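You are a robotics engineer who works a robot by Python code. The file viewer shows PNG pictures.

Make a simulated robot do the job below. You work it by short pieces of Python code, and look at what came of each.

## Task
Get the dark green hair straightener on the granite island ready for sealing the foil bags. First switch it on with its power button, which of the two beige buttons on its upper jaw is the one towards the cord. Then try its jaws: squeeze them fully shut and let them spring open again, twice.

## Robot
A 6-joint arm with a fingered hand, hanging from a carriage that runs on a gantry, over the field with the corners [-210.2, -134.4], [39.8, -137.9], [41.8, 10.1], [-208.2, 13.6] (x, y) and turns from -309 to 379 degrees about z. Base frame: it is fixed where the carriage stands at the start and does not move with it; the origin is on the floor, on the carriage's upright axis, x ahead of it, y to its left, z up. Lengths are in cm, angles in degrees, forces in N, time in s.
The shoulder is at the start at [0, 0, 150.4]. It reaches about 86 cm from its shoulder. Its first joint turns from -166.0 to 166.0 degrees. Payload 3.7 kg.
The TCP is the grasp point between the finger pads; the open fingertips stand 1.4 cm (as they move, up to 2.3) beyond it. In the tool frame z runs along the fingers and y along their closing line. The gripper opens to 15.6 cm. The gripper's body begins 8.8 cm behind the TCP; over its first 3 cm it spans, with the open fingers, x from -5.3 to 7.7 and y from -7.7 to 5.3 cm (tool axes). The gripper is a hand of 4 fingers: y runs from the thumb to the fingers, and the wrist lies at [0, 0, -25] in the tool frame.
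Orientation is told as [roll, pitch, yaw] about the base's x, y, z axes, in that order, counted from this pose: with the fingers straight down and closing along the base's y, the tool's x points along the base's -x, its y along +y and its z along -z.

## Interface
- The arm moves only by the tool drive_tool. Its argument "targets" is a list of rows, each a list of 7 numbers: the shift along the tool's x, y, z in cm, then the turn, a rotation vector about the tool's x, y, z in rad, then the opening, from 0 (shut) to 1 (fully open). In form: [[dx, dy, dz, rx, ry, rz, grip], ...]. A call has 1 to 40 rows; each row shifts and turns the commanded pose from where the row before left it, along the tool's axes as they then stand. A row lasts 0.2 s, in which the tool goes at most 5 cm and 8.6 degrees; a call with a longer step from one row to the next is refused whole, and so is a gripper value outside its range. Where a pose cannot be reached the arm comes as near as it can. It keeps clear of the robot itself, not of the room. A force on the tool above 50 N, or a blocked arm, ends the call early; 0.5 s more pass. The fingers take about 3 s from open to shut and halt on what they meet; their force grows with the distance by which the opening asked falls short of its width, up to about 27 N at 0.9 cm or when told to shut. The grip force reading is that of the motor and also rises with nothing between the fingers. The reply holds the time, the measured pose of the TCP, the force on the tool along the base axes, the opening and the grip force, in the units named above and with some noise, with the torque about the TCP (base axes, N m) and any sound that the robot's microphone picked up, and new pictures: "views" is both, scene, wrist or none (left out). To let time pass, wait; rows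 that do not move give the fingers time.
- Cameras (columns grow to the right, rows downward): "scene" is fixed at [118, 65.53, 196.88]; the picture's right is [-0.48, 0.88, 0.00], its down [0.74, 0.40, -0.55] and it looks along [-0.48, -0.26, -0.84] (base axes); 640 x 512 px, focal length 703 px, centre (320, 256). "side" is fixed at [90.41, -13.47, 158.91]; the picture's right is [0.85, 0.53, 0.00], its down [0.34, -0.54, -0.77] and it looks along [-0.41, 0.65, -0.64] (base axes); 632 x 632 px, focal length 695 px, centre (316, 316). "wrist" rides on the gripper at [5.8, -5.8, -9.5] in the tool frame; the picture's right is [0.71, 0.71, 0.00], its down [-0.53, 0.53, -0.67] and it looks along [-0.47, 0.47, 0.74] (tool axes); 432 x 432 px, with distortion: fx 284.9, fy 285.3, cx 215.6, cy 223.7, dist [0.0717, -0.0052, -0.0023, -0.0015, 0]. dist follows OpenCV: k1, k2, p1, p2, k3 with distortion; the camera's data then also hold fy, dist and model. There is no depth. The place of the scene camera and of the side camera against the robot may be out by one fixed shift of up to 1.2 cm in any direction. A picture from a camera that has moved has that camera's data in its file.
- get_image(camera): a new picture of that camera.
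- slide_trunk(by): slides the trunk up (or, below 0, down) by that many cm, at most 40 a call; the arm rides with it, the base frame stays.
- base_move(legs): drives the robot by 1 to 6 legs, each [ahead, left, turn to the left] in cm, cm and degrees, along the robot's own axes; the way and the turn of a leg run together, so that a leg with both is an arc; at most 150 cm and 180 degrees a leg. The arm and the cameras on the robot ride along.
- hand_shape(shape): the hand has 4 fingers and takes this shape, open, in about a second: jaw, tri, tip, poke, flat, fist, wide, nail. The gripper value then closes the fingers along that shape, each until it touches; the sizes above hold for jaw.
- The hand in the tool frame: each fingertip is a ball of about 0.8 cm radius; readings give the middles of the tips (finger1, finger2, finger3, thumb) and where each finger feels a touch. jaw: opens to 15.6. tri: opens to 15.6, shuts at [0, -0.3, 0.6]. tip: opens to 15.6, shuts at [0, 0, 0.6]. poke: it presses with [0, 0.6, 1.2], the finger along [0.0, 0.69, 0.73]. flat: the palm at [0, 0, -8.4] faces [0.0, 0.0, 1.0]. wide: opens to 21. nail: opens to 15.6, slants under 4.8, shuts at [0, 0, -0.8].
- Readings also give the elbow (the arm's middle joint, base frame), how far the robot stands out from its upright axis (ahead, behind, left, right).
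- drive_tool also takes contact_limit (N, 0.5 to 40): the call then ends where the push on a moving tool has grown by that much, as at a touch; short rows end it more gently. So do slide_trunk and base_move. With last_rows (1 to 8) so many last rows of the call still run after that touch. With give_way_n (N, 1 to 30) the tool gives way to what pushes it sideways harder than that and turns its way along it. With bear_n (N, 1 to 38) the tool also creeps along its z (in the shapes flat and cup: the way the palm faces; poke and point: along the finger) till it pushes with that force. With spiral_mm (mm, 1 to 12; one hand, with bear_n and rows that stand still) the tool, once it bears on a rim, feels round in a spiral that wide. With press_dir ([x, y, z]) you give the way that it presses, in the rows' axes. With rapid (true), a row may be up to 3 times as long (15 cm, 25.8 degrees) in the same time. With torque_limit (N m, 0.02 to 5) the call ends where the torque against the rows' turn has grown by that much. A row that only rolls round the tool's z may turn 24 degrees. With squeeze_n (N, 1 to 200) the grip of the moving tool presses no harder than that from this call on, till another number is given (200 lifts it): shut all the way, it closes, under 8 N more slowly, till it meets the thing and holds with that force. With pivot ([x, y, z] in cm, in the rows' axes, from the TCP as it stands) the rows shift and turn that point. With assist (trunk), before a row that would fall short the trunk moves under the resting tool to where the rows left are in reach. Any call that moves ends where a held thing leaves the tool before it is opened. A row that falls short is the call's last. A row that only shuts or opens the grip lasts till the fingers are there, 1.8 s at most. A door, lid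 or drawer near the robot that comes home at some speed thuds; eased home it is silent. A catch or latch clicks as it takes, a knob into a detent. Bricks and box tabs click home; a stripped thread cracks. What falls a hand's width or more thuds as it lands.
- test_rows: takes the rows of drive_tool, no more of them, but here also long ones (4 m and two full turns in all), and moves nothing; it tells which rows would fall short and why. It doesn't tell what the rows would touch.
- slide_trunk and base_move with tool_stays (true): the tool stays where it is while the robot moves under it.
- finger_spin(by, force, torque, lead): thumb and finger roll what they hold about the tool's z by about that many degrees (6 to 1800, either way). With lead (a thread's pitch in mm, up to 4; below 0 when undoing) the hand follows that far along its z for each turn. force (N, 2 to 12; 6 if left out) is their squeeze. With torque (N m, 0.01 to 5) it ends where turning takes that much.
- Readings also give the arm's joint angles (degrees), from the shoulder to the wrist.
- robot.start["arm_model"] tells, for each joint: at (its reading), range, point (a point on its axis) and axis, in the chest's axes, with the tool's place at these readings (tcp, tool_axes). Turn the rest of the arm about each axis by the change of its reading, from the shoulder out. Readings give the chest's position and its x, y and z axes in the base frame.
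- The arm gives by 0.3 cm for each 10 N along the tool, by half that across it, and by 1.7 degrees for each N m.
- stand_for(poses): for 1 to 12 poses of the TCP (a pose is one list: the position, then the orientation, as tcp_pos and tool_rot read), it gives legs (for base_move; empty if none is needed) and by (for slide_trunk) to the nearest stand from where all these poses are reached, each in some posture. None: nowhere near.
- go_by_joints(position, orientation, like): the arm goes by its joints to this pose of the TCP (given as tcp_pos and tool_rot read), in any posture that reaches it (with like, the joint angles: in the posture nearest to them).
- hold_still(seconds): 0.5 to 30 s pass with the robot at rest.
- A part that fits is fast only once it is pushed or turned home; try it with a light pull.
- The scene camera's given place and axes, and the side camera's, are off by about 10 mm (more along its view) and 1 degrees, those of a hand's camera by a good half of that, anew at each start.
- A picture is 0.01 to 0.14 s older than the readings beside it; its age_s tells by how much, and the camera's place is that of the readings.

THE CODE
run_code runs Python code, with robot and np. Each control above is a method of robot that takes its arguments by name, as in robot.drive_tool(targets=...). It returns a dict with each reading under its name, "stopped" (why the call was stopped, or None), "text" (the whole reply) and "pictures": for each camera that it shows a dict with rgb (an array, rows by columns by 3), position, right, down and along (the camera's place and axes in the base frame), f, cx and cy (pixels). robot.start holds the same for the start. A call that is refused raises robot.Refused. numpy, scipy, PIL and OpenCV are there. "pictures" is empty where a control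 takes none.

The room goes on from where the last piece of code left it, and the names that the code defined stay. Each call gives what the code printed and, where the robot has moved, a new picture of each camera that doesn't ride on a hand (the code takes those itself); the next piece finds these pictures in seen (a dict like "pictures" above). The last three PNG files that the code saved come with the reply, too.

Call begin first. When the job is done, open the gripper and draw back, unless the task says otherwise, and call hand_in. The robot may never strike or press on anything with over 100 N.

Request:
begin()

```text
The code runs in /workdir/runs/start0.
time: 0.0
tcp_pos: [46.29, 10.18, 106.75]
tool_rot: [0.0, 0.0, 0.0]
contact_force: [0.6, 0.0, -0.3]
moment: [0.0, 0.04, 0.04]
opening: 15.61
grasp_force: 0.1
shape: jaw
fingertips: [[8.66, 0.02, 0.55], [0.05, 8.52, 0.61], [-8.62, -0.04, 0.57], [0.01, -8.59, 0.58]]
joint angles: [-12.3, 33.8, 0.0, 80.3, 0.0, -114.1, -77.7]
elbow: [21.34, 4.61, 124.02]
trunk travel left (down, up): [-57.1, 10.8]
robot x, y, heading: [-0.26, 0.32, 0.2]
stands out: [55.9, 9.4, 19.6, 9.4]
chest position: [0.05, -0.0, 150.41]
chest axes: [[1.0, 0.0, 0.0], [0.0, 1.0, 0.0], [0.0, 0.0, 1.0]]
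at 0 s; pictures: scene, side
```

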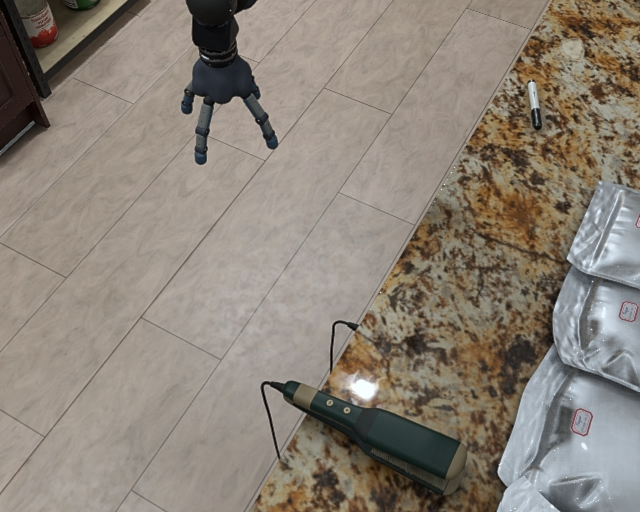

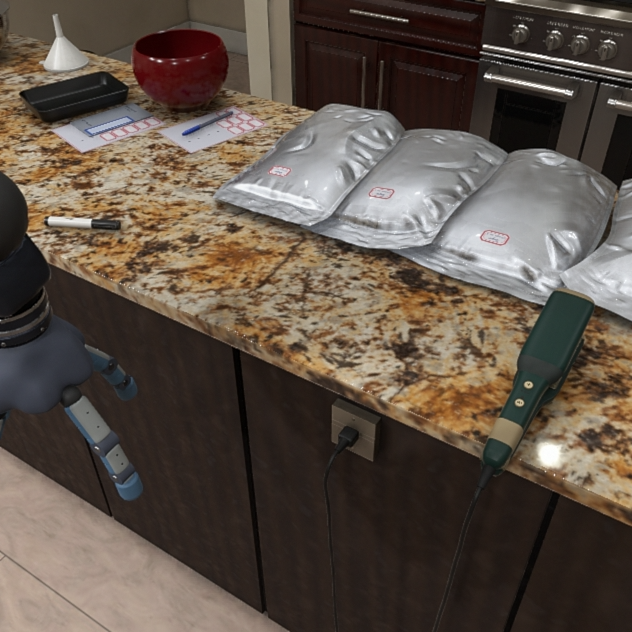

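```python
from PIL import Image
import cv2, json
s=robot.start
print(s.keys())
print(s['arm_model'])
for k,p in s['pictures'].items():
    print(k,{a:b for a,b in p.items() if a!='rgb'})
def crop(p,box,name,sc=4):
    im=Image.fromarray(np.asarray(p['rgb']).astype(np.uint8)).crop(box)
    im=im.resize((im.width*sc,im.height*sc),Image.LANCZOS); im.save(name)
crop(s['pictures']['scene'],(250,350,490,512),'a.png',5)
crop(s['pictures']['side'],(450,270,632,500),'b.png',5)
```

```text
dict_keys(['stopped', 'text', 'time', 'tcp_pos', 'tool_rot', 'contact_force', 'moment', 'opening', 'grasp_force', 'shape', 'fingertips', 'joint angles', 'elbow', 'trunk travel left (down, up)', 'robot x, y, heading', 'stands out', 'chest position', 'chest axes', 'pictures', 'arm_model'])
{'at': [-12.33, 33.77, 0.0, 80.3, -0.01, -114.06, -77.66], 'range': [[-164.0, 164.0], [-66.0, 124.0], [0.0, 0.0], [2.0, 147.0], [-84.0, 84.0], [-115.0, 115.0], [-172.0, 172.0]], 'point': [[0.0, 0.0, 9.84], [0.0, 0.0, 0.0], [5.53, 1.21, -8.46], [21.28, 4.65, -26.26], [39.85, 8.71, -21.62], [46.37, 10.14, -18.64], [46.37, 10.14, -25.64]], 'axis': [[0.0, 0.0, -1.0], [0.2136, -0.9769, 0.0], [0.0, 0.0, 0.0], [0.2136, -0.9769, 0.0], [0.3984, 0.0871, -0.9131], [0.2137, -0.9769, 0.0001], [0.0, -0.0001, -1.0]], 'slides': [False, False, False, False, False, False, False], 'tcp': [46.37, 10.14, -43.67], 'tool_axes': [[-1.0, 0.0, 0.0], [0.0, 1.0, -0.0001], [0.0, -0.0001, -1.0]]}
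scene {'position': array([118.  ,  65.53, 196.88]), 'right': array([-0.4764,  0.8792,  0.    ]), 'down': array([ 0.7371,  0.3994, -0.5451]), 'along': array([-0.4793, -0.2597, -0.8384]), 'f': 703.4, 'cx': 320.0, 'cy': 256.0, 'age_s': 0.045}
wrist {'position': array([ 40.57,   4.23, 116.39]), 'right': array([-7.068e-01,  7.074e-01, -5.000e-04]), 'down': array([0.5259, 0.5259, 0.6685]), 'along': array([ 0.4732,  0.4723, -0.7436]), 'f': 284.9, 'cx': 215.6, 'cy': 223.7, 'fy': 285.3, 'dist': array([ 0.0717, -0.0052, -0.0023, -0.0015,  0.    ]), 'model': 'radial', 'age_s': 0.044}
side {'position': array([ 90.41, -13.47, 158.91]), 'right': array([0.8492, 0.5281, 0.    ]), 'down': array([ 0.337 , -0.542 , -0.7698]), 'along': array([-0.4065,  0.6537, -0.6383]), 'f': 695.2, 'cx': 316.0, 'cy': 316.0, 'age_s': 0.049}
at 0 s; pictures: a.png, b.png
```

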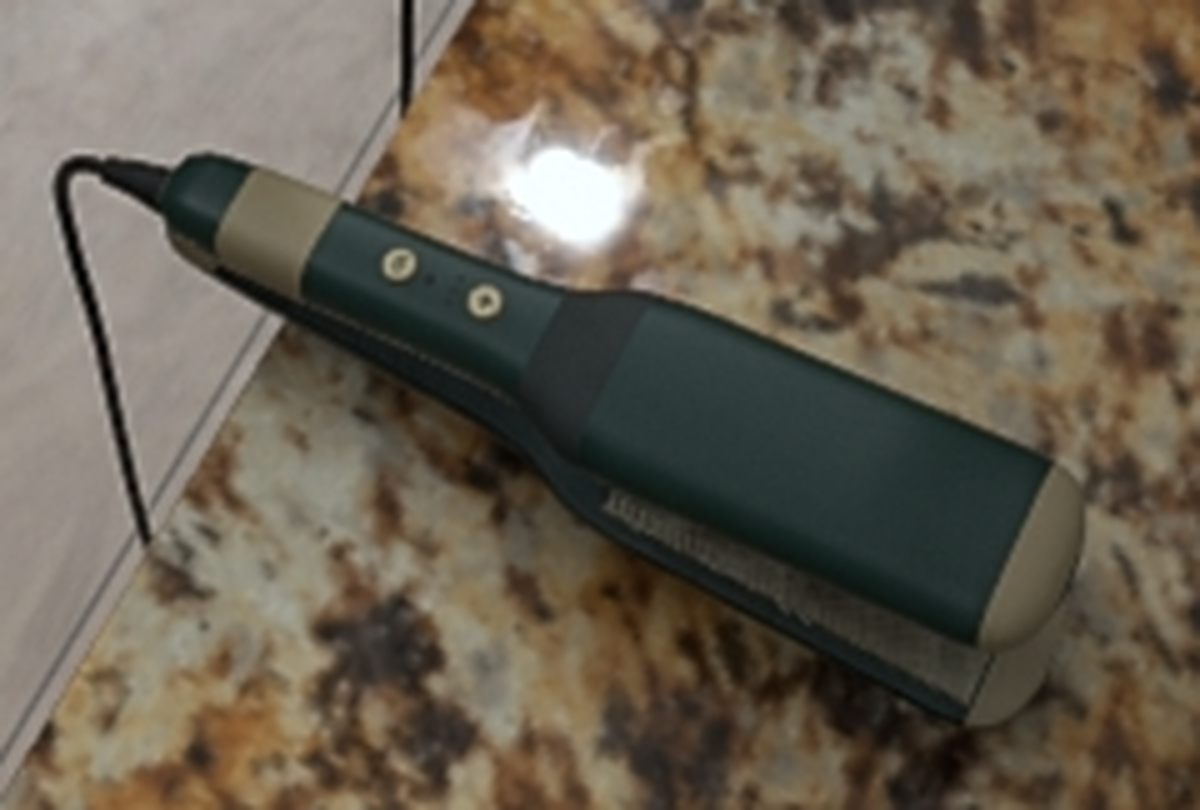

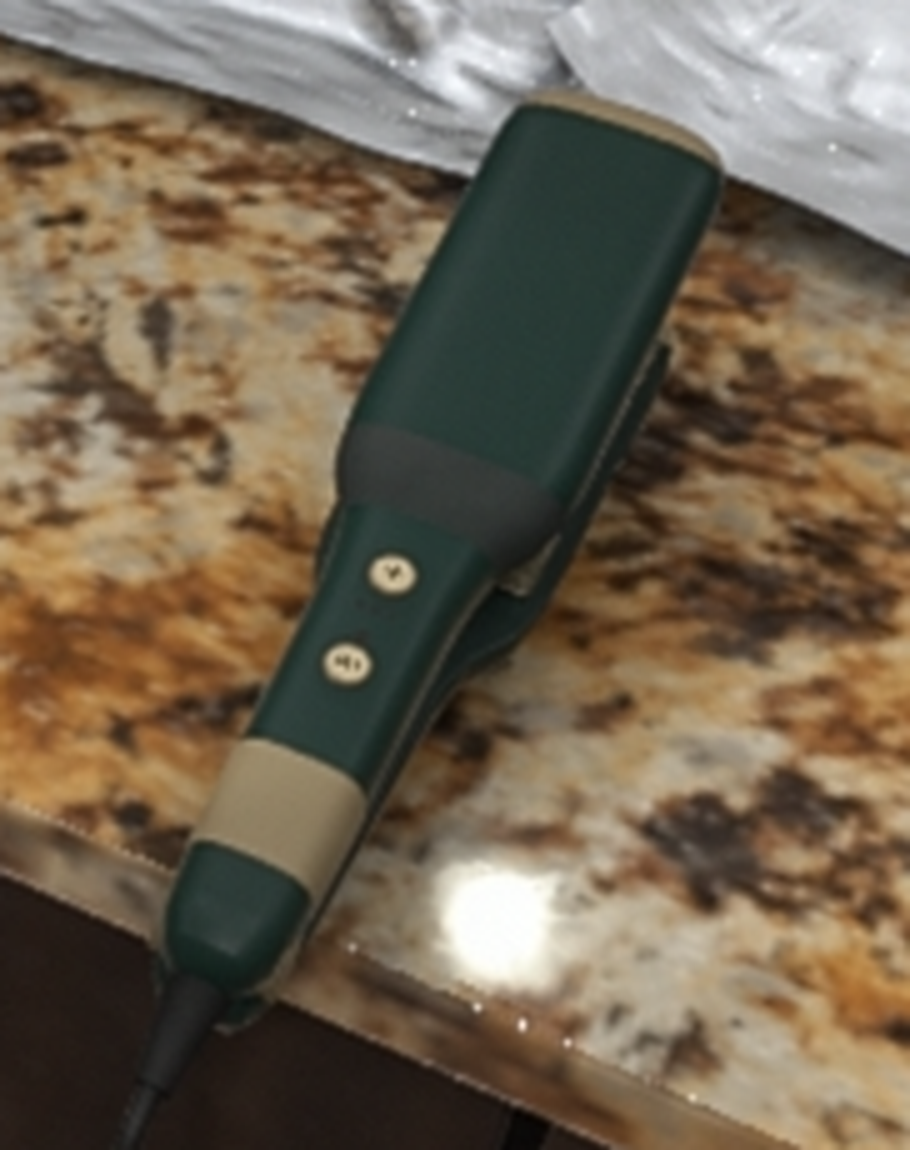

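```python
def ray(p,u,v):
    if 'dist' in p:
        K=np.array([[p['f'],0,p['cx']],[0,p['fy'],p['cy']],[0,0,1.]])
        x,y=cv2.undistortPoints(np.array([[[u,v]]],float),K,np.array(p['dist'],float))[0,0]
    else:
        x=(u-p['cx'])/p['f'];y=(v-p['cy'])/p['f']
    d=np.array(p['along'])+x*np.array(p['right'])+y*np.array(p['down'])
    return np.array(p['position'],float),d/np.linalg.norm(d)
def tri(*rs):
    A=np.zeros((3,3));b=np.zeros(3)
    for o,d in rs:
        M=np.eye(3)-np.outer(d,d);A+=M;b+=M@o
    X=np.linalg.solve(A,b)
    return X,[round(float(np.linalg.norm(np.cross(X-o,d))),2) for o,d in rs]
def onz(p,u,v,z):
    o,d=ray(p,u,v);return o+d*(z-o[2])/d[2]
def proj(p,X):
    d=np.array(X,float)-np.array(p['position'])
    c=np.array([d@p['right'],d@p['down'],d@p['along']])
    if 'dist' in p:
        K=np.array([[p['f'],0,p['cx']],[0,p['fy'],p['cy']],[0,0,1.]])
        return cv2.projectPoints(c[None],np.zeros(3),np.zeros(3),K,np.array(p['dist'],float))[0][0,0]
    return np.array([p['cx']+p['f']*c[0]/c[2],p['cy']+p['f']*c[1]/c[2]])
np.set_printoptions(precision=2,suppress=True)
S0=s['pictures']['scene'];D0=s['pictures']['side']
def A(x,y):return ray(S0,250+x/5-.5,350+y/5-.5)
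def B(x,y):return ray(D0,450+x/5-.5,270+y/5-.5)
for n,a,b in [('power',(398,264),(347,664)),('plus',(484,301),(393,574)),('cordroot',(165,195),(200,985)),('cord sleeve end',(103,168),(150,1090)),('tipL',(1052,462),(525,105)),('tipR',(978,645),(722,175)),('darkband',(610,370),(455,450))]:
    print(n,*tri(A(*a),B(*b)))
print('pen',tri(ray(S0,537,127),ray(D0,120,225)),tri(ray(S0,531,81),ray(D0,46,221)))
for z in (88,90,92):
  print(z,[onz(S0,*q,z) for q in [(250,511),(360,325),(548,5)]],[onz(D0,*q,z) for q in [(50,255),(300,358),(630,497)]])
Image.fromarray(s['pictures']['wrist']['rgb']).save('w.png')
```

```text
power [81.84 48.33 97.09] [1.28, 1.28]
plus [81.87 51.21 97.71] [1.27, 1.27]
cordroot [81.93 40.25 93.52] [1.41, 1.41]
cord sleeve end [81.79 37.78 92.38] [1.33, 1.33]
tipL [ 79.43  67.72 100.41] [1.25, 1.25]
tipR [ 84.9   67.94 100.07] [1.35, 1.35]
darkband [82.03 55.49 98.38] [1.44, 1.44]
pen (array([ 8.07, 56.46, 92.64]), [1.71, 1.71]) (array([-4.37, 50.87, 92.33]), [1.69, 1.69])
88 [array([100.69,  44.26,  88.  ]), array([65.01, 44.71, 88.  ]), array([-33.64,  45.71,  88.  ])] [array([-4.14, 48.55, 88.  ]), array([48.4 , 49.57, 88.  ]), array([95.89, 50.03, 88.  ])]
90 [array([101.01,  44.65,  90.  ]), array([65.98, 45.09, 90.  ]), array([-30.85,  46.07,  90.  ])] [array([-1.47, 46.8 , 90.  ]), array([49.59, 47.79, 90.  ]), array([95.73, 48.24, 90.  ])]
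92 [array([101.33,  45.04,  92.  ]), array([66.95, 45.48, 92.  ]), array([-28.07,  46.43,  92.  ])] [array([ 1.2 , 45.05, 92.  ]), array([50.77, 46.01, 92.  ]), array([95.58, 46.45, 92.  ])]
at 0 s; pictures: w.png
```

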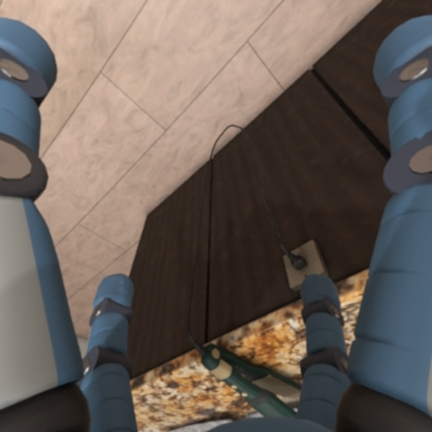

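```python
from scipy.spatial.transform import Rotation as Rot
R0=np.diag([-1.,1,-1])
def Rof(rpy): return Rot.from_euler('xyz',rpy,degrees=True).as_matrix()@R0
def rpyof(R): return Rot.from_matrix(R@R0.T).as_euler('xyz',degrees=True)
last=s; GR=1.0; LOG=[]
def upd(r):
    global last
    last=r; return r
def show(r,keys=('time','stopped','tcp_pos','tool_rot','contact_force','moment','opening','fingertips','joint angles')):
    print({k:r.get(k) for k in keys})
def rows_to(pos,R=None,step=3.,astep=6.,grip=None,cur=None):
    p0=np.array(last['tcp_pos'],float) if cur is None else cur[0]
    Ra=Rof(last['tool_rot']) if cur is None else cur[1]
    if R is None: R=Ra
    g=GR if grip is None else grip
    rv=Rot.from_matrix(Ra.T@R).as_rotvec()
    d=np.array(pos,float)-p0
    n=int(max(1,np.ceil(np.linalg.norm(d)/step),np.ceil(np.degrees(np.linalg.norm(rv))/astep)))
    rows=[];Rc=Ra.copy()
    for i in range(n):
        rows.append([*map(float,Rc.T@d/n),*map(float,rv/n),g])
        Rc=Rc@Rot.from_rotvec(rv/n).as_matrix()
    return rows
def goto(pos,R=None,step=3.,astep=6.,grip=None,**kw):
    rows=rows_to(pos,R,step,astep,grip)
    r=upd(robot.drive_tool(targets=rows,**kw))
    if r['stopped']: print('STOPPED',r['stopped'])
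    return r
def snap(cam):
    r=robot.get_image(camera=cam)
    return r['pictures'][cam]
def save(p,name,sc=1):
    im=Image.fromarray(np.asarray(p['rgb']).astype(np.uint8))
    im.resize((im.width*sc,im.height*sc),Image.LANCZOS).save(name)
r=goto([46.3,10.2,118]);show(r)
r=upd(robot.hand_shape(shape='poke'));print(r['text'])
r=upd(robot.base_move(legs=[[33,5,0]]));print(r['text'])
save(snap('wrist'),'w.png',2)
```

```text
{'time': 0.6, 'stopped': None, 'tcp_pos': [46.49, 10.16, 107.51], 'tool_rot': [0.0, 0.0, 0.0], 'contact_force': [-0.5, 0.0, 0.1], 'moment': [-0.03, 0.04, -0.01], 'opening': 15.61, 'fingertips': [[8.66, 0.02, 0.55], [0.05, 8.52, 0.61], [-8.62, -0.04, 0.57], [0.01, -8.59, 0.58]], 'joint angles': [-12.4, 34.4, 0.0, 80.9, 0.0, -115.3, -77.6]}
time: 2.2
tcp_pos: [46.49, 10.17, 107.5]
tool_rot: [0.0, 0.0, 0.0]
contact_force: [0.3, 0.7, -0.4]
moment: [0.02, -0.01, -0.02]
opening: 0.0
grasp_force: 0.2
shape: poke
fingertips: [[2.09, 0.03, -2.91], [-0.07, 2.22, -2.85], [-2.12, 0.08, -3.01], [-0.03, 0.3, 0.61]]
joint angles: [-12.4, 34.4, 0.0, 80.9, 0.0, -115.3, -77.6]
elbow: [21.63, 4.83, 124.42]
trunk travel left (down, up): [-57.1, 10.8]
robot x, y, heading: [-0.26, 0.32, 0.2]
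stands out: [54.7, 9.4, 18.4, 9.4]
chest position: [0.05, -0.0, 150.41]
chest axes: [[1.0, 0.0, 0.0], [0.0, 1.0, 0.0], [0.0, 0.0, 1.0]]
time: 4.5
tcp_pos: [80.05, 15.15, 107.48]
tool_rot: [0.0, 0.0, 0.0]
contact_force: [-0.1, 0.3, 0.2]
moment: [0.0, -0.01, -0.02]
opening: 0.0
grasp_force: 0.1
shape: poke
fingertips: [[2.31, -0.04, -3.24], [-0.05, 2.29, -3.2], [-2.27, 0.01, -3.17], [0.06, 0.0, 0.65]]
joint angles: [-12.4, 34.4, 0.0, 80.8, 0.0, -115.3, -77.6]
elbow: [54.92, 9.85, 124.24]
trunk travel left (down, up): [-57.1, 10.8]
robot x, y, heading: [33.69, 5.17, -0.1]
stands out: [54.9, 9.4, 18.5, 9.4]
chest position: [33.56, 4.95, 150.43]
chest axes: [[1.0, 0.0, 0.0], [0.0, 1.0, 0.0], [0.0, 0.0, 1.0]]
at 5 s; pictures: scene, side, w.png
```

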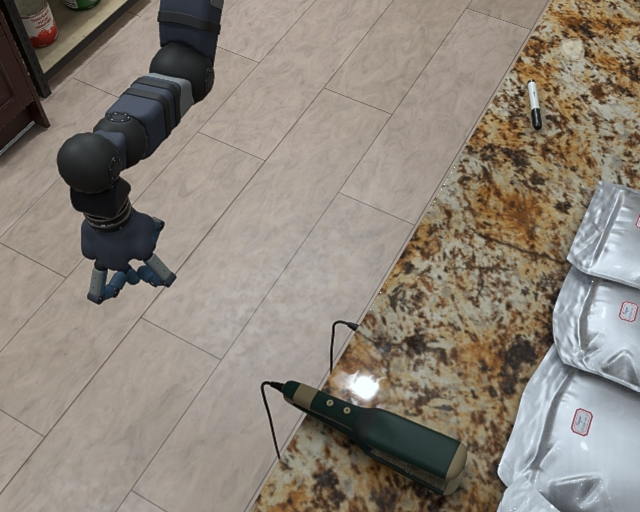

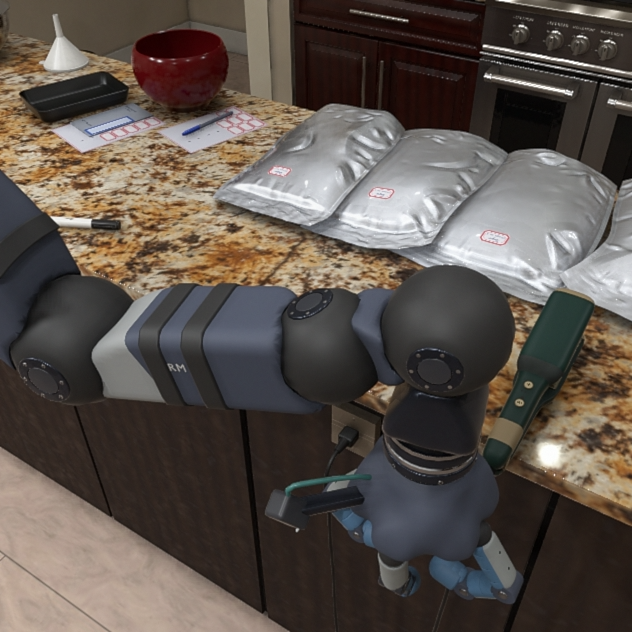

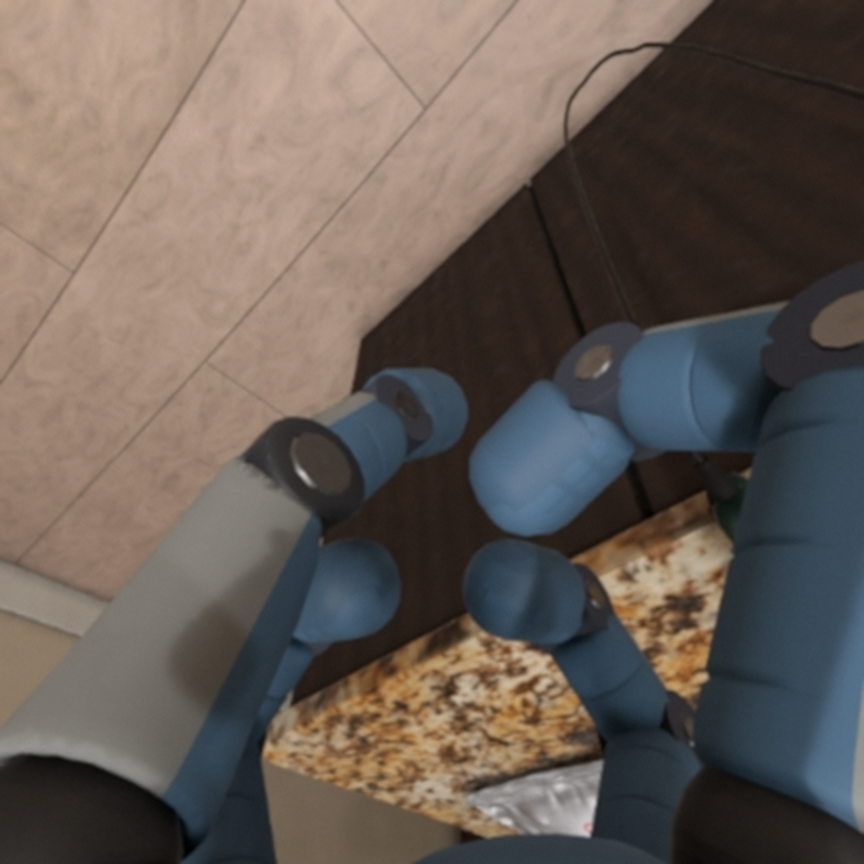

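```python
GR=0.0
r=upd(robot.slide_trunk(by=9));show(r)
for pos,rpy in [([82,42,112],[0,0,0]),([82,48,99],[0,0,0]),([82,60,99],[0,0,0]),([82,48,99],[20,0,0]),([82,48,99],[-20,0,0]),([82,48,99],[-40,0,0])]:
    t=robot.test_rows(targets=rows_to(pos,Rof(rpy)))
    print(pos,rpy,t['text'])
```

```text
{'time': 6.2, 'stopped': None, 'tcp_pos': [80.14, 15.09, 116.47], 'tool_rot': [0.0, 0.0, 0.0], 'contact_force': [-0.3, -0.2, 0.0], 'moment': [0.0, 0.02, 0.04], 'opening': 0.0, 'fingertips': [[2.31, -0.04, -3.24], [-0.05, 2.29, -3.2], [-2.27, 0.01, -3.17], [0.06, 0.0, 0.65]], 'joint angles': [-12.4, 34.4, 0.0, 80.7, 0.0, -115.2, -77.6]}
[82, 42, 112] [0, 0, 0] would fall short: row 8, 9, 10 (row 8: the arm is stretched; short by 0.7 cm and 0.0 degrees; the last pose is in reach with the trunk moved by -20.0 cm; with assist the robot looks for a place from which the rows are in reach)
fingertips at the last pose, as now bent (base frame): [[79.6, 42.0, 115.2], [81.9, 44.3, 115.2], [84.2, 42.0, 115.2], [81.9, 42.0, 111.4]]
[82, 48, 99] [0, 0, 0] would fall short: row 7, 8, 9, 10, 11, 12, 13 (row 7: the arm is stretched; short by 0.7 cm and 0.0 degrees; no clear posture reaches the last pose from here; with assist the robot looks for a place from which the rows are in reach)
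fingertips at the last pose, as now bent (base frame): [[79.5, 48.0, 102.3], [81.8, 50.3, 102.3], [84.1, 48.0, 102.3], [81.8, 48.0, 98.5]]
[82, 60, 99] [0, 0, 0] would fall short: row 8, 9, 10, 11, 12, 13, 14, 15, 16, 17 (row 8: the arm is stretched; short by 2.4 cm and 0.0 degrees; no clear posture reaches the last pose from here; with assist the robot looks for a place from which the rows are in reach)
fingertips at the last pose, as now bent (base frame): [[79.6, 60.0, 102.2], [81.9, 62.3, 102.2], [84.2, 60.0, 102.2], [81.9, 60.0, 98.4]]
[82, 48, 99] [20, 0, 0] would fall short: row 5, 6, 7, 8, 9, 10, 11, 12, 13 (row 5: the arm can't take that pose from this posture; short by 3.1 cm and 2.0 degrees; no clear posture reaches the last pose from here; with assist the robot looks for a place from which the rows are in reach)
fingertips at the last pose, as now bent (base frame): [[79.5, 47.0, 102.1], [81.8, 49.1, 102.9], [84.1, 47.0, 102.1], [81.8, 48.3, 98.5]]
[82, 48, 99] [-20, 0, 0] would fall short: row 4, 5, 6, 7, 8, 9, 10, 11, 12, 13 (row 4: the arm can't take that pose from this posture; short by 0.8 cm and 1.0 degrees; no clear posture reaches the last pose from here; with assist the robot looks for a place from which the rows are in reach)
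fingertips at the last pose, as now bent (base frame): [[79.5, 49.1, 102.1], [81.8, 51.3, 101.3], [84.1, 49.1, 102.1], [81.8, 47.8, 98.5]]
[82, 48, 99] [-40, 0, 0] would fall short: row 4, 5, 6, 7, 8, 9, 10, 11, 12, 13 (row 4: the arm can't take that pose from this posture; short by 2.8 cm and 3.0 degrees; no clear posture reaches the last pose from here; with assist the robot looks for a place from which the rows are in reach)
fingertips at the last pose, as now bent (base frame): [[79.5, 50.1, 101.5], [81.8, 51.9, 100.0], [84.1, 50.1, 101.5], [81.8, 47.7, 98.6]]
at 6 s; pictures: scene, side
```

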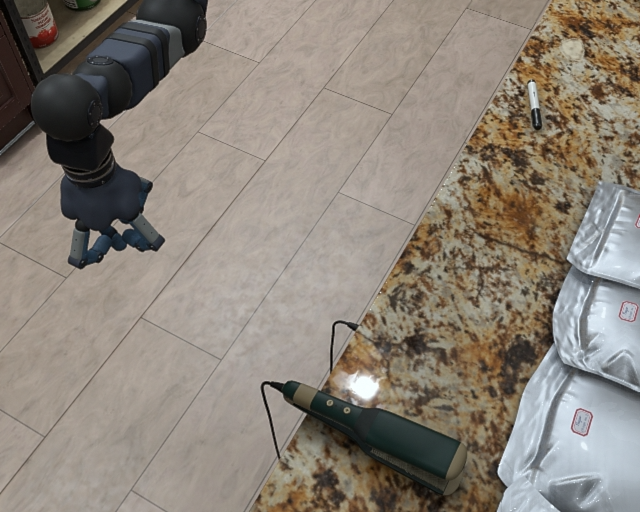

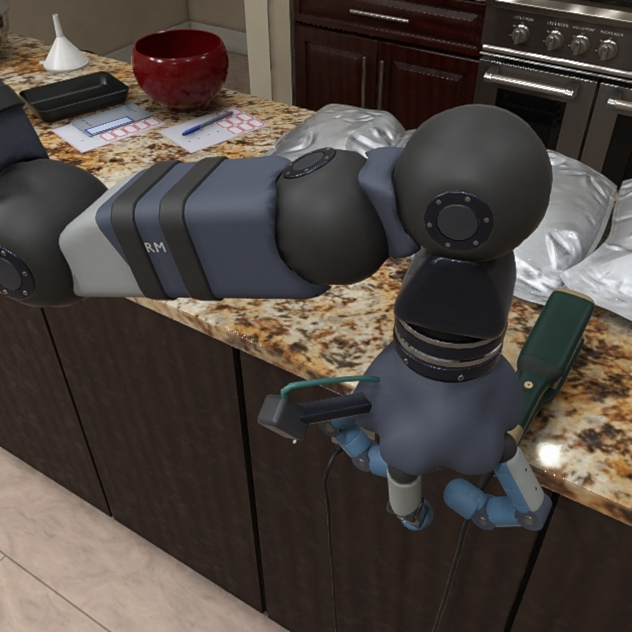

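```python
r=upd(robot.base_move(legs=[[7.3,4.4,0]]));show(r);print(r['chest position'])
r=goto([86,30,113],Rof([0,0,0]));show(r)
r=upd(robot.slide_trunk(by=-5));show(r);print(r['chest position'])
for pos,rpy in [([82,42,108],[12,0,0]),([82,48,98],[12,0,0]),([82,60,99],[20,0,0])]:
    t=robot.test_rows(targets=rows_to(pos,Rof(rpy)))
    print(pos,rpy,t['text'])
```

```text
{'time': 7.4, 'stopped': None, 'tcp_pos': [87.26, 19.39, 116.54], 'tool_rot': [0.0, 0.0, 0.0], 'contact_force': [-0.5, -0.5, -0.5], 'moment': [0.01, 0.0, 0.0], 'opening': 0.0, 'fingertips': [[2.31, -0.04, -3.24], [-0.05, 2.29, -3.2], [-2.27, 0.01, -3.17], [0.06, 0.0, 0.65]], 'joint angles': [-12.4, 34.5, 0.0, 80.8, 0.0, -115.3, -77.6]}
[40.88, 9.22, 159.36]
{'time': 8.7, 'stopped': None, 'tcp_pos': [86.14, 30.11, 112.95], 'tool_rot': [-0.1, 0.0, 0.0], 'contact_force': [0.0, 0.0, 0.1], 'moment': [0.03, 0.0, -0.01], 'opening': 0.0, 'fingertips': [[2.31, -0.04, -3.24], [-0.05, 2.29, -3.2], [-2.27, 0.01, -3.17], [0.06, 0.0, 0.65]], 'joint angles': [-24.7, 37.2, 0.0, 67.7, -0.4, -105.0, -65.0]}
{'time': 9.9, 'stopped': None, 'tcp_pos': [86.19, 30.25, 108.04], 'tool_rot': [0.0, 0.0, 0.0], 'contact_force': [0.6, 0.5, 0.3], 'moment': [0.02, -0.01, -0.02], 'opening': 0.0, 'fingertips': [[2.31, -0.04, -3.24], [-0.05, 2.29, -3.2], [-2.27, 0.01, -3.17], [0.06, 0.0, 0.65]], 'joint angles': [-24.7, 37.1, 0.0, 67.5, 0.0, -104.7, -65.3]}
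[40.86, 9.29, 154.61]
[82, 42, 108] [12, 0, 0] would fall short: row 5 (row 5: the arm can't take that pose from this posture; short by 2.4 cm and 2.0 degrees; another posture of the arm reaches the last pose; with assist the robot looks for a place from which the rows are in reach)
fingertips at the last pose, as now bent (base frame): [[79.7, 41.2, 111.0], [82.0, 43.5, 111.5], [84.3, 41.2, 111.0], [82.0, 42.0, 107.3]]
[82, 48, 98] [12, 0, 0] would fall short: row 3, 4, 5, 6, 7 (row 3: the arm can't take that pose from this posture; short by 2.9 cm and 2.0 degrees; the last pose is in reach with the trunk moved by -15.0 cm; with assist the robot looks for a place from which the rows are in reach)
fingertips at the last pose, as now bent (base frame): [[79.7, 47.3, 101.0], [82.0, 49.5, 101.5], [84.3, 47.3, 101.0], [82.0, 48.0, 97.3]]
[82, 60, 99] [20, 0, 0] would fall short: row 3, 4, 5, 6, 7, 8, 9, 10, 11 (row 3: the arm can't take that pose from this posture; short by 2.1 cm and 2.0 degrees; the last pose is in reach with the trunk moved by -25.0 cm; with assist the robot looks for a place from which the rows are in reach)
fingertips at the last pose, as now bent (base frame): [[79.7, 58.8, 101.9], [82.0, 61.0, 102.7], [84.3, 58.8, 101.9], [82.0, 60.1, 98.3]]
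at 10 s; pictures: scene, side
```

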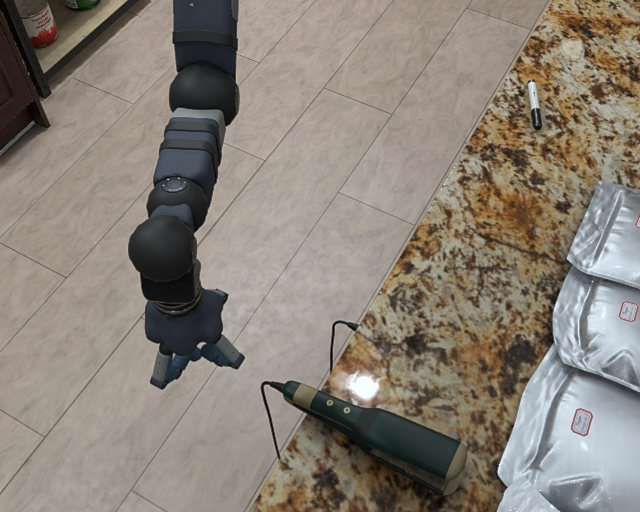

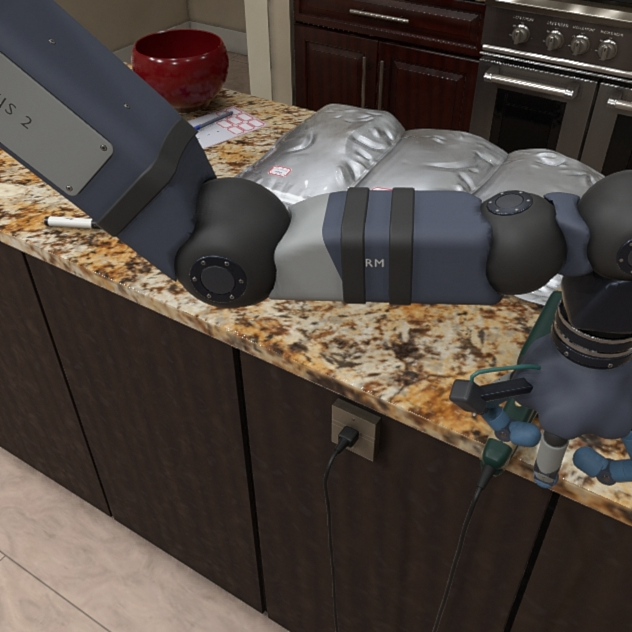

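```python
def Rt(pos,t,yaw=0):
    c=np.array(last['chest position']);az=np.arctan2(pos[1]-c[1],pos[0]-c[0])
    ax=np.array([np.sin(az),-np.cos(az),0])
    return Rot.from_rotvec(ax*np.radians(t)).as_matrix()@Rof([0,0,yaw])
P=[84,40,108]
print(Rt(P,12)[:,2])
t=robot.test_rows(targets=rows_to(P,Rt(P,12)));print(t['text'])
if 'fall short' not in t['text'] or 'no row' in t['text'].lower():
    r=goto(P,Rt(P,12));show(r)
    r=upd(robot.slide_trunk(by=-11,tool_stays=True));show(r);print(r['chest position'],r['elbow'])
    W1=snap('wrist');save(W1,'w.png',2)
```

```text
[ 0.17  0.12 -0.98]
every row is in reach
fingertips at the last pose, as now bent (base frame): [[81.2, 39.5, 110.6], [83.4, 41.8, 111.3], [85.7, 39.5, 111.4], [84.1, 40.0, 107.3]]
{'time': 11.1, 'stopped': None, 'tcp_pos': [84.0, 40.07, 108.02], 'tool_rot': [7.0, -9.5, -0.6], 'contact_force': [-0.1, -0.2, -0.6], 'moment': [0.03, 0.0, -0.01], 'opening': 0.0, 'fingertips': [[2.31, -0.04, -3.24], [-0.05, 2.29, -3.2], [-2.27, 0.01, -3.17], [0.06, 0.0, 0.65]], 'joint angles': [-35.5, 32.9, 0.0, 74.2, 1.2, -95.4, -55.5]}
{'time': 13.3, 'stopped': None, 'tcp_pos': [83.99, 40.11, 108.02], 'tool_rot': [7.1, -9.4, -0.7], 'contact_force': [-0.6, 0.0, 0.1], 'moment': [-0.02, 0.0, 0.01], 'opening': 0.0, 'fingertips': [[2.31, -0.04, -3.24], [-0.05, 2.29, -3.2], [-2.27, 0.01, -3.17], [0.06, 0.0, 0.65]], 'joint angles': [-35.4, 39.6, 0.0, 86.9, 0.5, -114.7, -54.9]}
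[40.95, 9.25, 143.35] [60.91, 23.1, 119.48]
at 13 s; pictures: scene, side, w.png
```

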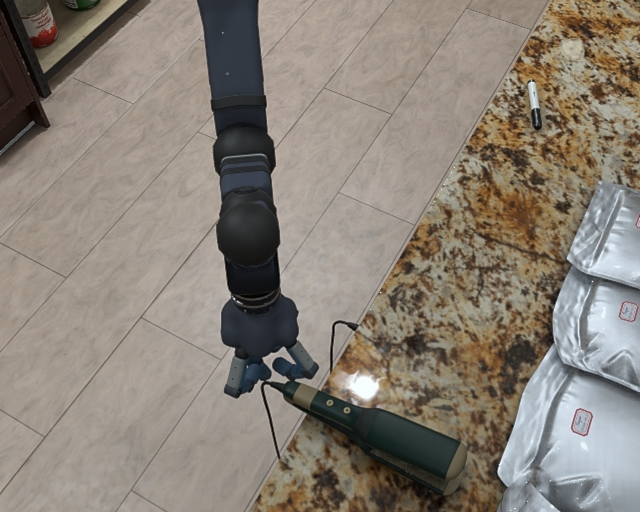

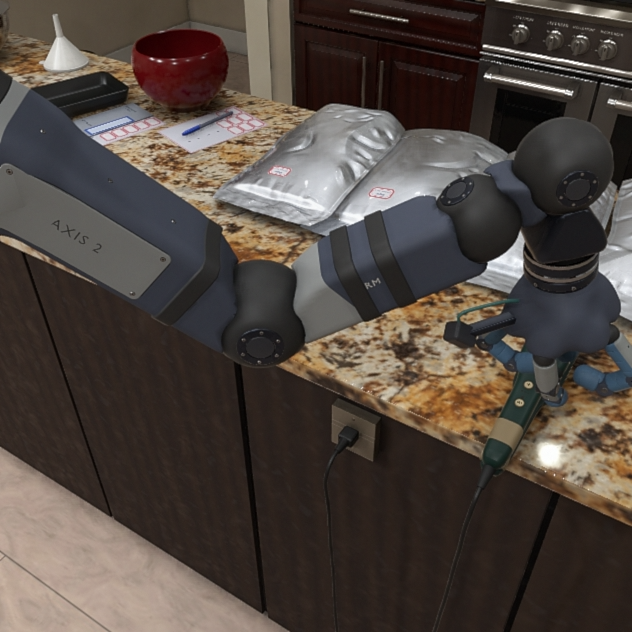

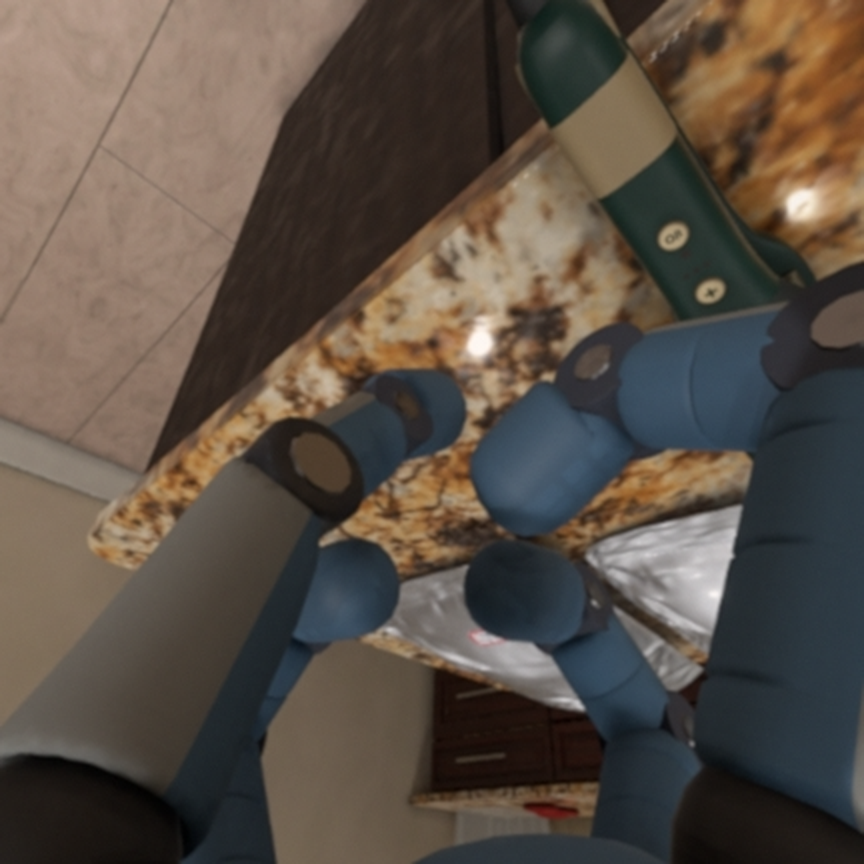

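```python
V=[(W1,dict(last))]
for i,P in enumerate([[78,42,106],[76,47,106],[82,47,105]]):
    rows=rows_to(P,Rt(P,12),step=2)
    t=robot.test_rows(targets=rows)
    if 'every row' not in t['text']: print(P,t['text']);continue
    r=goto(P,Rt(P,12),step=2,contact_limit=5);r=upd(robot.hold_still(seconds=0.5));show(r,('tcp_pos','tool_rot','joint angles'))
    V.append((snap('wrist'),dict(last)))
im=np.vstack([np.hstack([V[0][0]['rgb'],V[1][0]['rgb']]),np.hstack([V[2][0]['rgb'],V[-1][0]['rgb']])])
Image.fromarray(im).resize((1728,1728),Image.LANCZOS).save('w.png')
```

```text
[78, 42, 106] would fall short: row 3 (row 3: joint 5 at its end (1 is at the shoulder); short by 0.9 cm and 0.0 degrees; the last pose is in reach with the trunk moved by 5.0 cm; with assist the robot looks for a place from which the rows are in reach)
fingertips at the last pose, as now bent (base frame): [[75.2, 41.4, 108.6], [77.5, 43.7, 109.3], [79.8, 41.4, 109.4], [78.1, 41.9, 105.3]]
{'tcp_pos': [76.17, 46.81, 105.99], 'tool_rot': [8.7, -8.5, -0.5], 'joint angles': [-46.9, 35.4, 0.0, 90.2, -0.7, -113.3, -42.6]}
{'tcp_pos': [81.93, 46.89, 104.88], 'tool_rot': [8.4, -8.7, -0.4], 'joint angles': [-42.5, 41.6, 0.0, 75.8, 0.7, -105.4, -48.3]}
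at 22 s; pictures: scene, side, w.png
```

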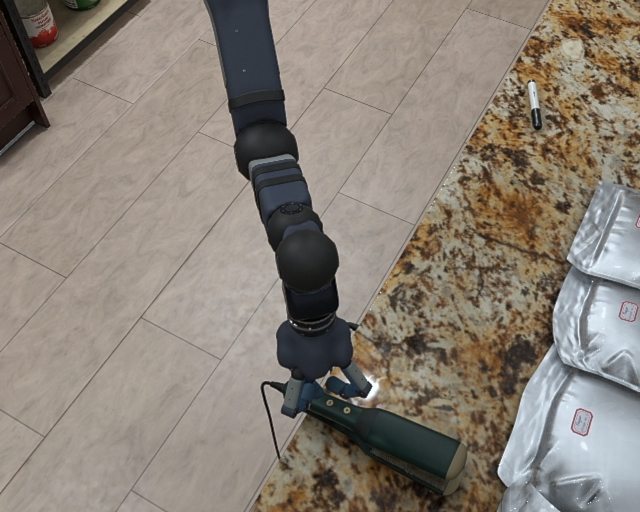

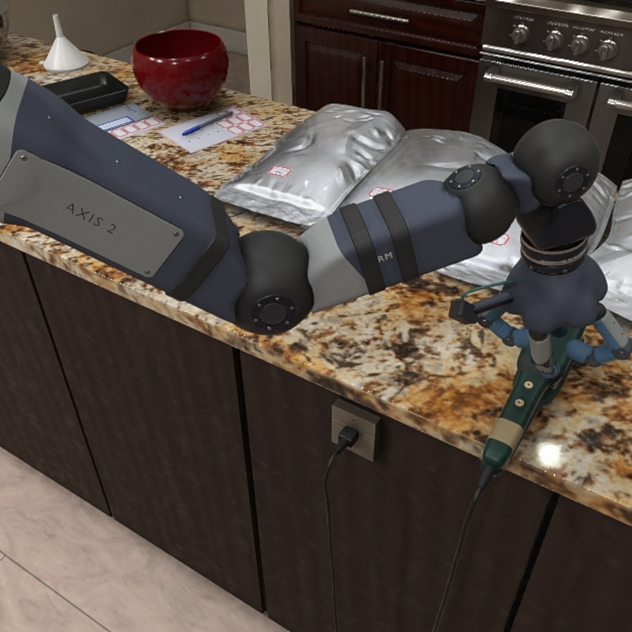

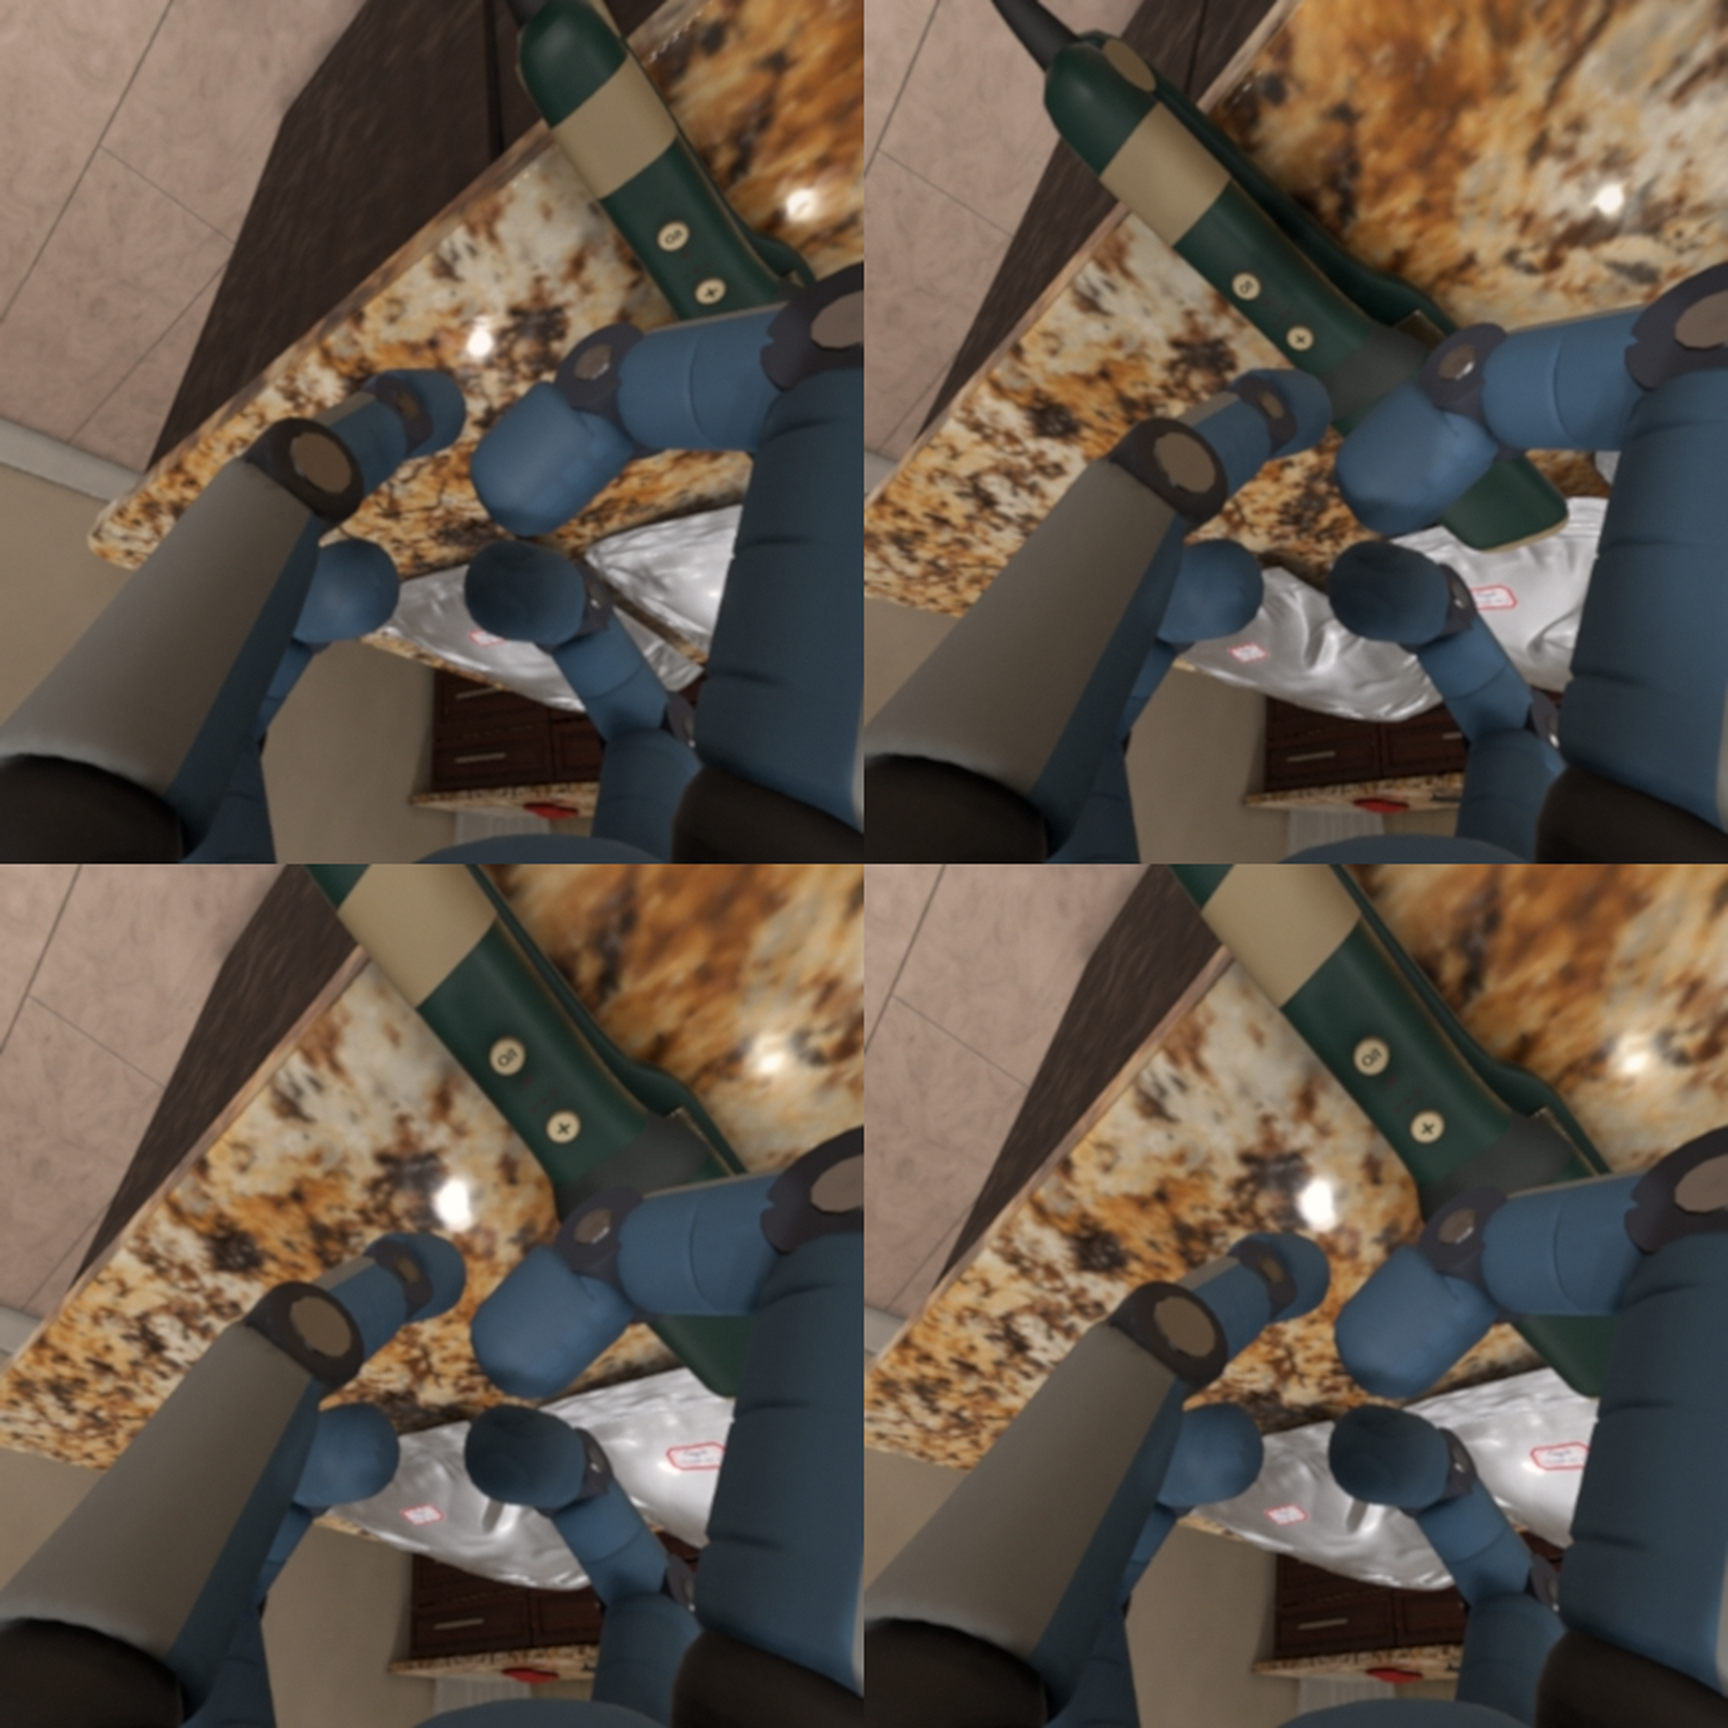

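```python
def refine(p,u,v,rad=13):
    im=np.asarray(p['rgb']).astype(np.uint8)
    sc=6
    x0,y0=int(round(u))-rad,int(round(v))-rad
    c=im[max(y0,0):y0+2*rad+1,max(x0,0):x0+2*rad+1,0]
    x0=max(x0,0);y0=max(y0,0)
    c=cv2.resize(c,None,fx=sc,fy=sc,interpolation=cv2.INTER_CUBIC)
    m=(c>105).astype(np.uint8)
    cs,_=cv2.findContours(m,cv2.RETR_EXTERNAL,cv2.CHAIN_APPROX_NONE)
    best=None
    for k in cs:
        if len(k)<30: continue
        e=cv2.fitEllipse(cv2.convexHull(k)) if len(cv2.convexHull(k))>=5 else None
        if e is None: continue
        uu,vv=x0+(e[0][0]+.5)/sc-.5,y0+(e[0][1]+.5)/sc-.5
        d=np.hypot(uu-u,vv-v)
        if best is None or d<best[0]: best=(d,uu,vv,e[1][0]/sc,e[1][1]/sc)
    return np.array(best[1:])
pw=[(673/2,236/2),((1246-864)/2,286/2),(507/2,(1056-864)/2)]
pl=[(710/2,291/2),((1300-864)/2,338/2),(563/2,(1128-864)/2)]
PW=[refine(v[0],*q) for v,q in zip(V,pw)];PL=[refine(v[0],*q) for v,q in zip(V,pl)]
print(PW,PL)
Xp,e=tri(*[ray(v[0],*q[:2]) for v,q in zip(V,PW)]);print(Xp,e)
Xl,e=tri(*[ray(v[0],*q[:2]) for v,q in zip(V,PL)]);print(Xl,e)
for v,q in zip(V,PW):
    d=np.linalg.norm(Xp-v[0]['position']);print('diam',q[2:]*((Xp-v[0]['position'])@v[0]['along'])/285)
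p,l=V[2]
Rm=Rof(l['tool_rot']);T=np.array(l['tcp_pos'])
print('cam in tool',Rm.T@(p['position']-T),Rm.T@p['along'])
im=cv2.resize(np.asarray(p['rgb']).astype(np.uint8),None,fx=3,fy=3,interpolation=cv2.INTER_CUBIC)
for f in l['fingertips']:
    X=T+Rm@np.array(f);uv=proj(p,X);rr=0.8*285/((X-p['position'])@p['along'])
    print(f,uv,rr)
    cv2.circle(im,tuple(int(round((a+.5)*3-.5)) for a in uv),int(rr*3),(255,255,0),1)
Image.fromarray(im).save('w.png')
print(proj(S0,Xp),proj(D0,Xp))
```

```text
[array([336.16, 117.79,  12.34,  15.72]), array([190.68, 142.73,  11.72,  13.6 ]), array([253.19,  96.03,  16.09,  17.13])] [array([354.69, 145.2 ,  10.94,  14.8 ]), array([217.57, 168.73,  10.73,  12.38]), array([281.15, 131.16,  14.45,  16.37])]
[79.92 48.16 96.1 ] [0.02, 0.03, 0.04]
[79.94 51.   96.67] [0.02, 0.02, 0.04]
diam [0.94 1.2 ]
diam [0.87 1.01]
diam [0.99 1.05]
cam in tool [ 5.93 -5.78 -9.66] [-0.47  0.47  0.75]
[2.31, -0.04, -3.24] [262.83 244.08] 24.804939878488756
[-0.05, 2.29, -3.2] [253.24 301.39] 19.94194582017346
[-2.27, 0.01, -3.17] [173.54 300.09] 19.937546357220747
[0.06, 0.0, 0.65] [214.96 207.83] 17.306527319509186
[338.79 386.68] [510.15 409.75]
at 22 s; pictures: w.png
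```

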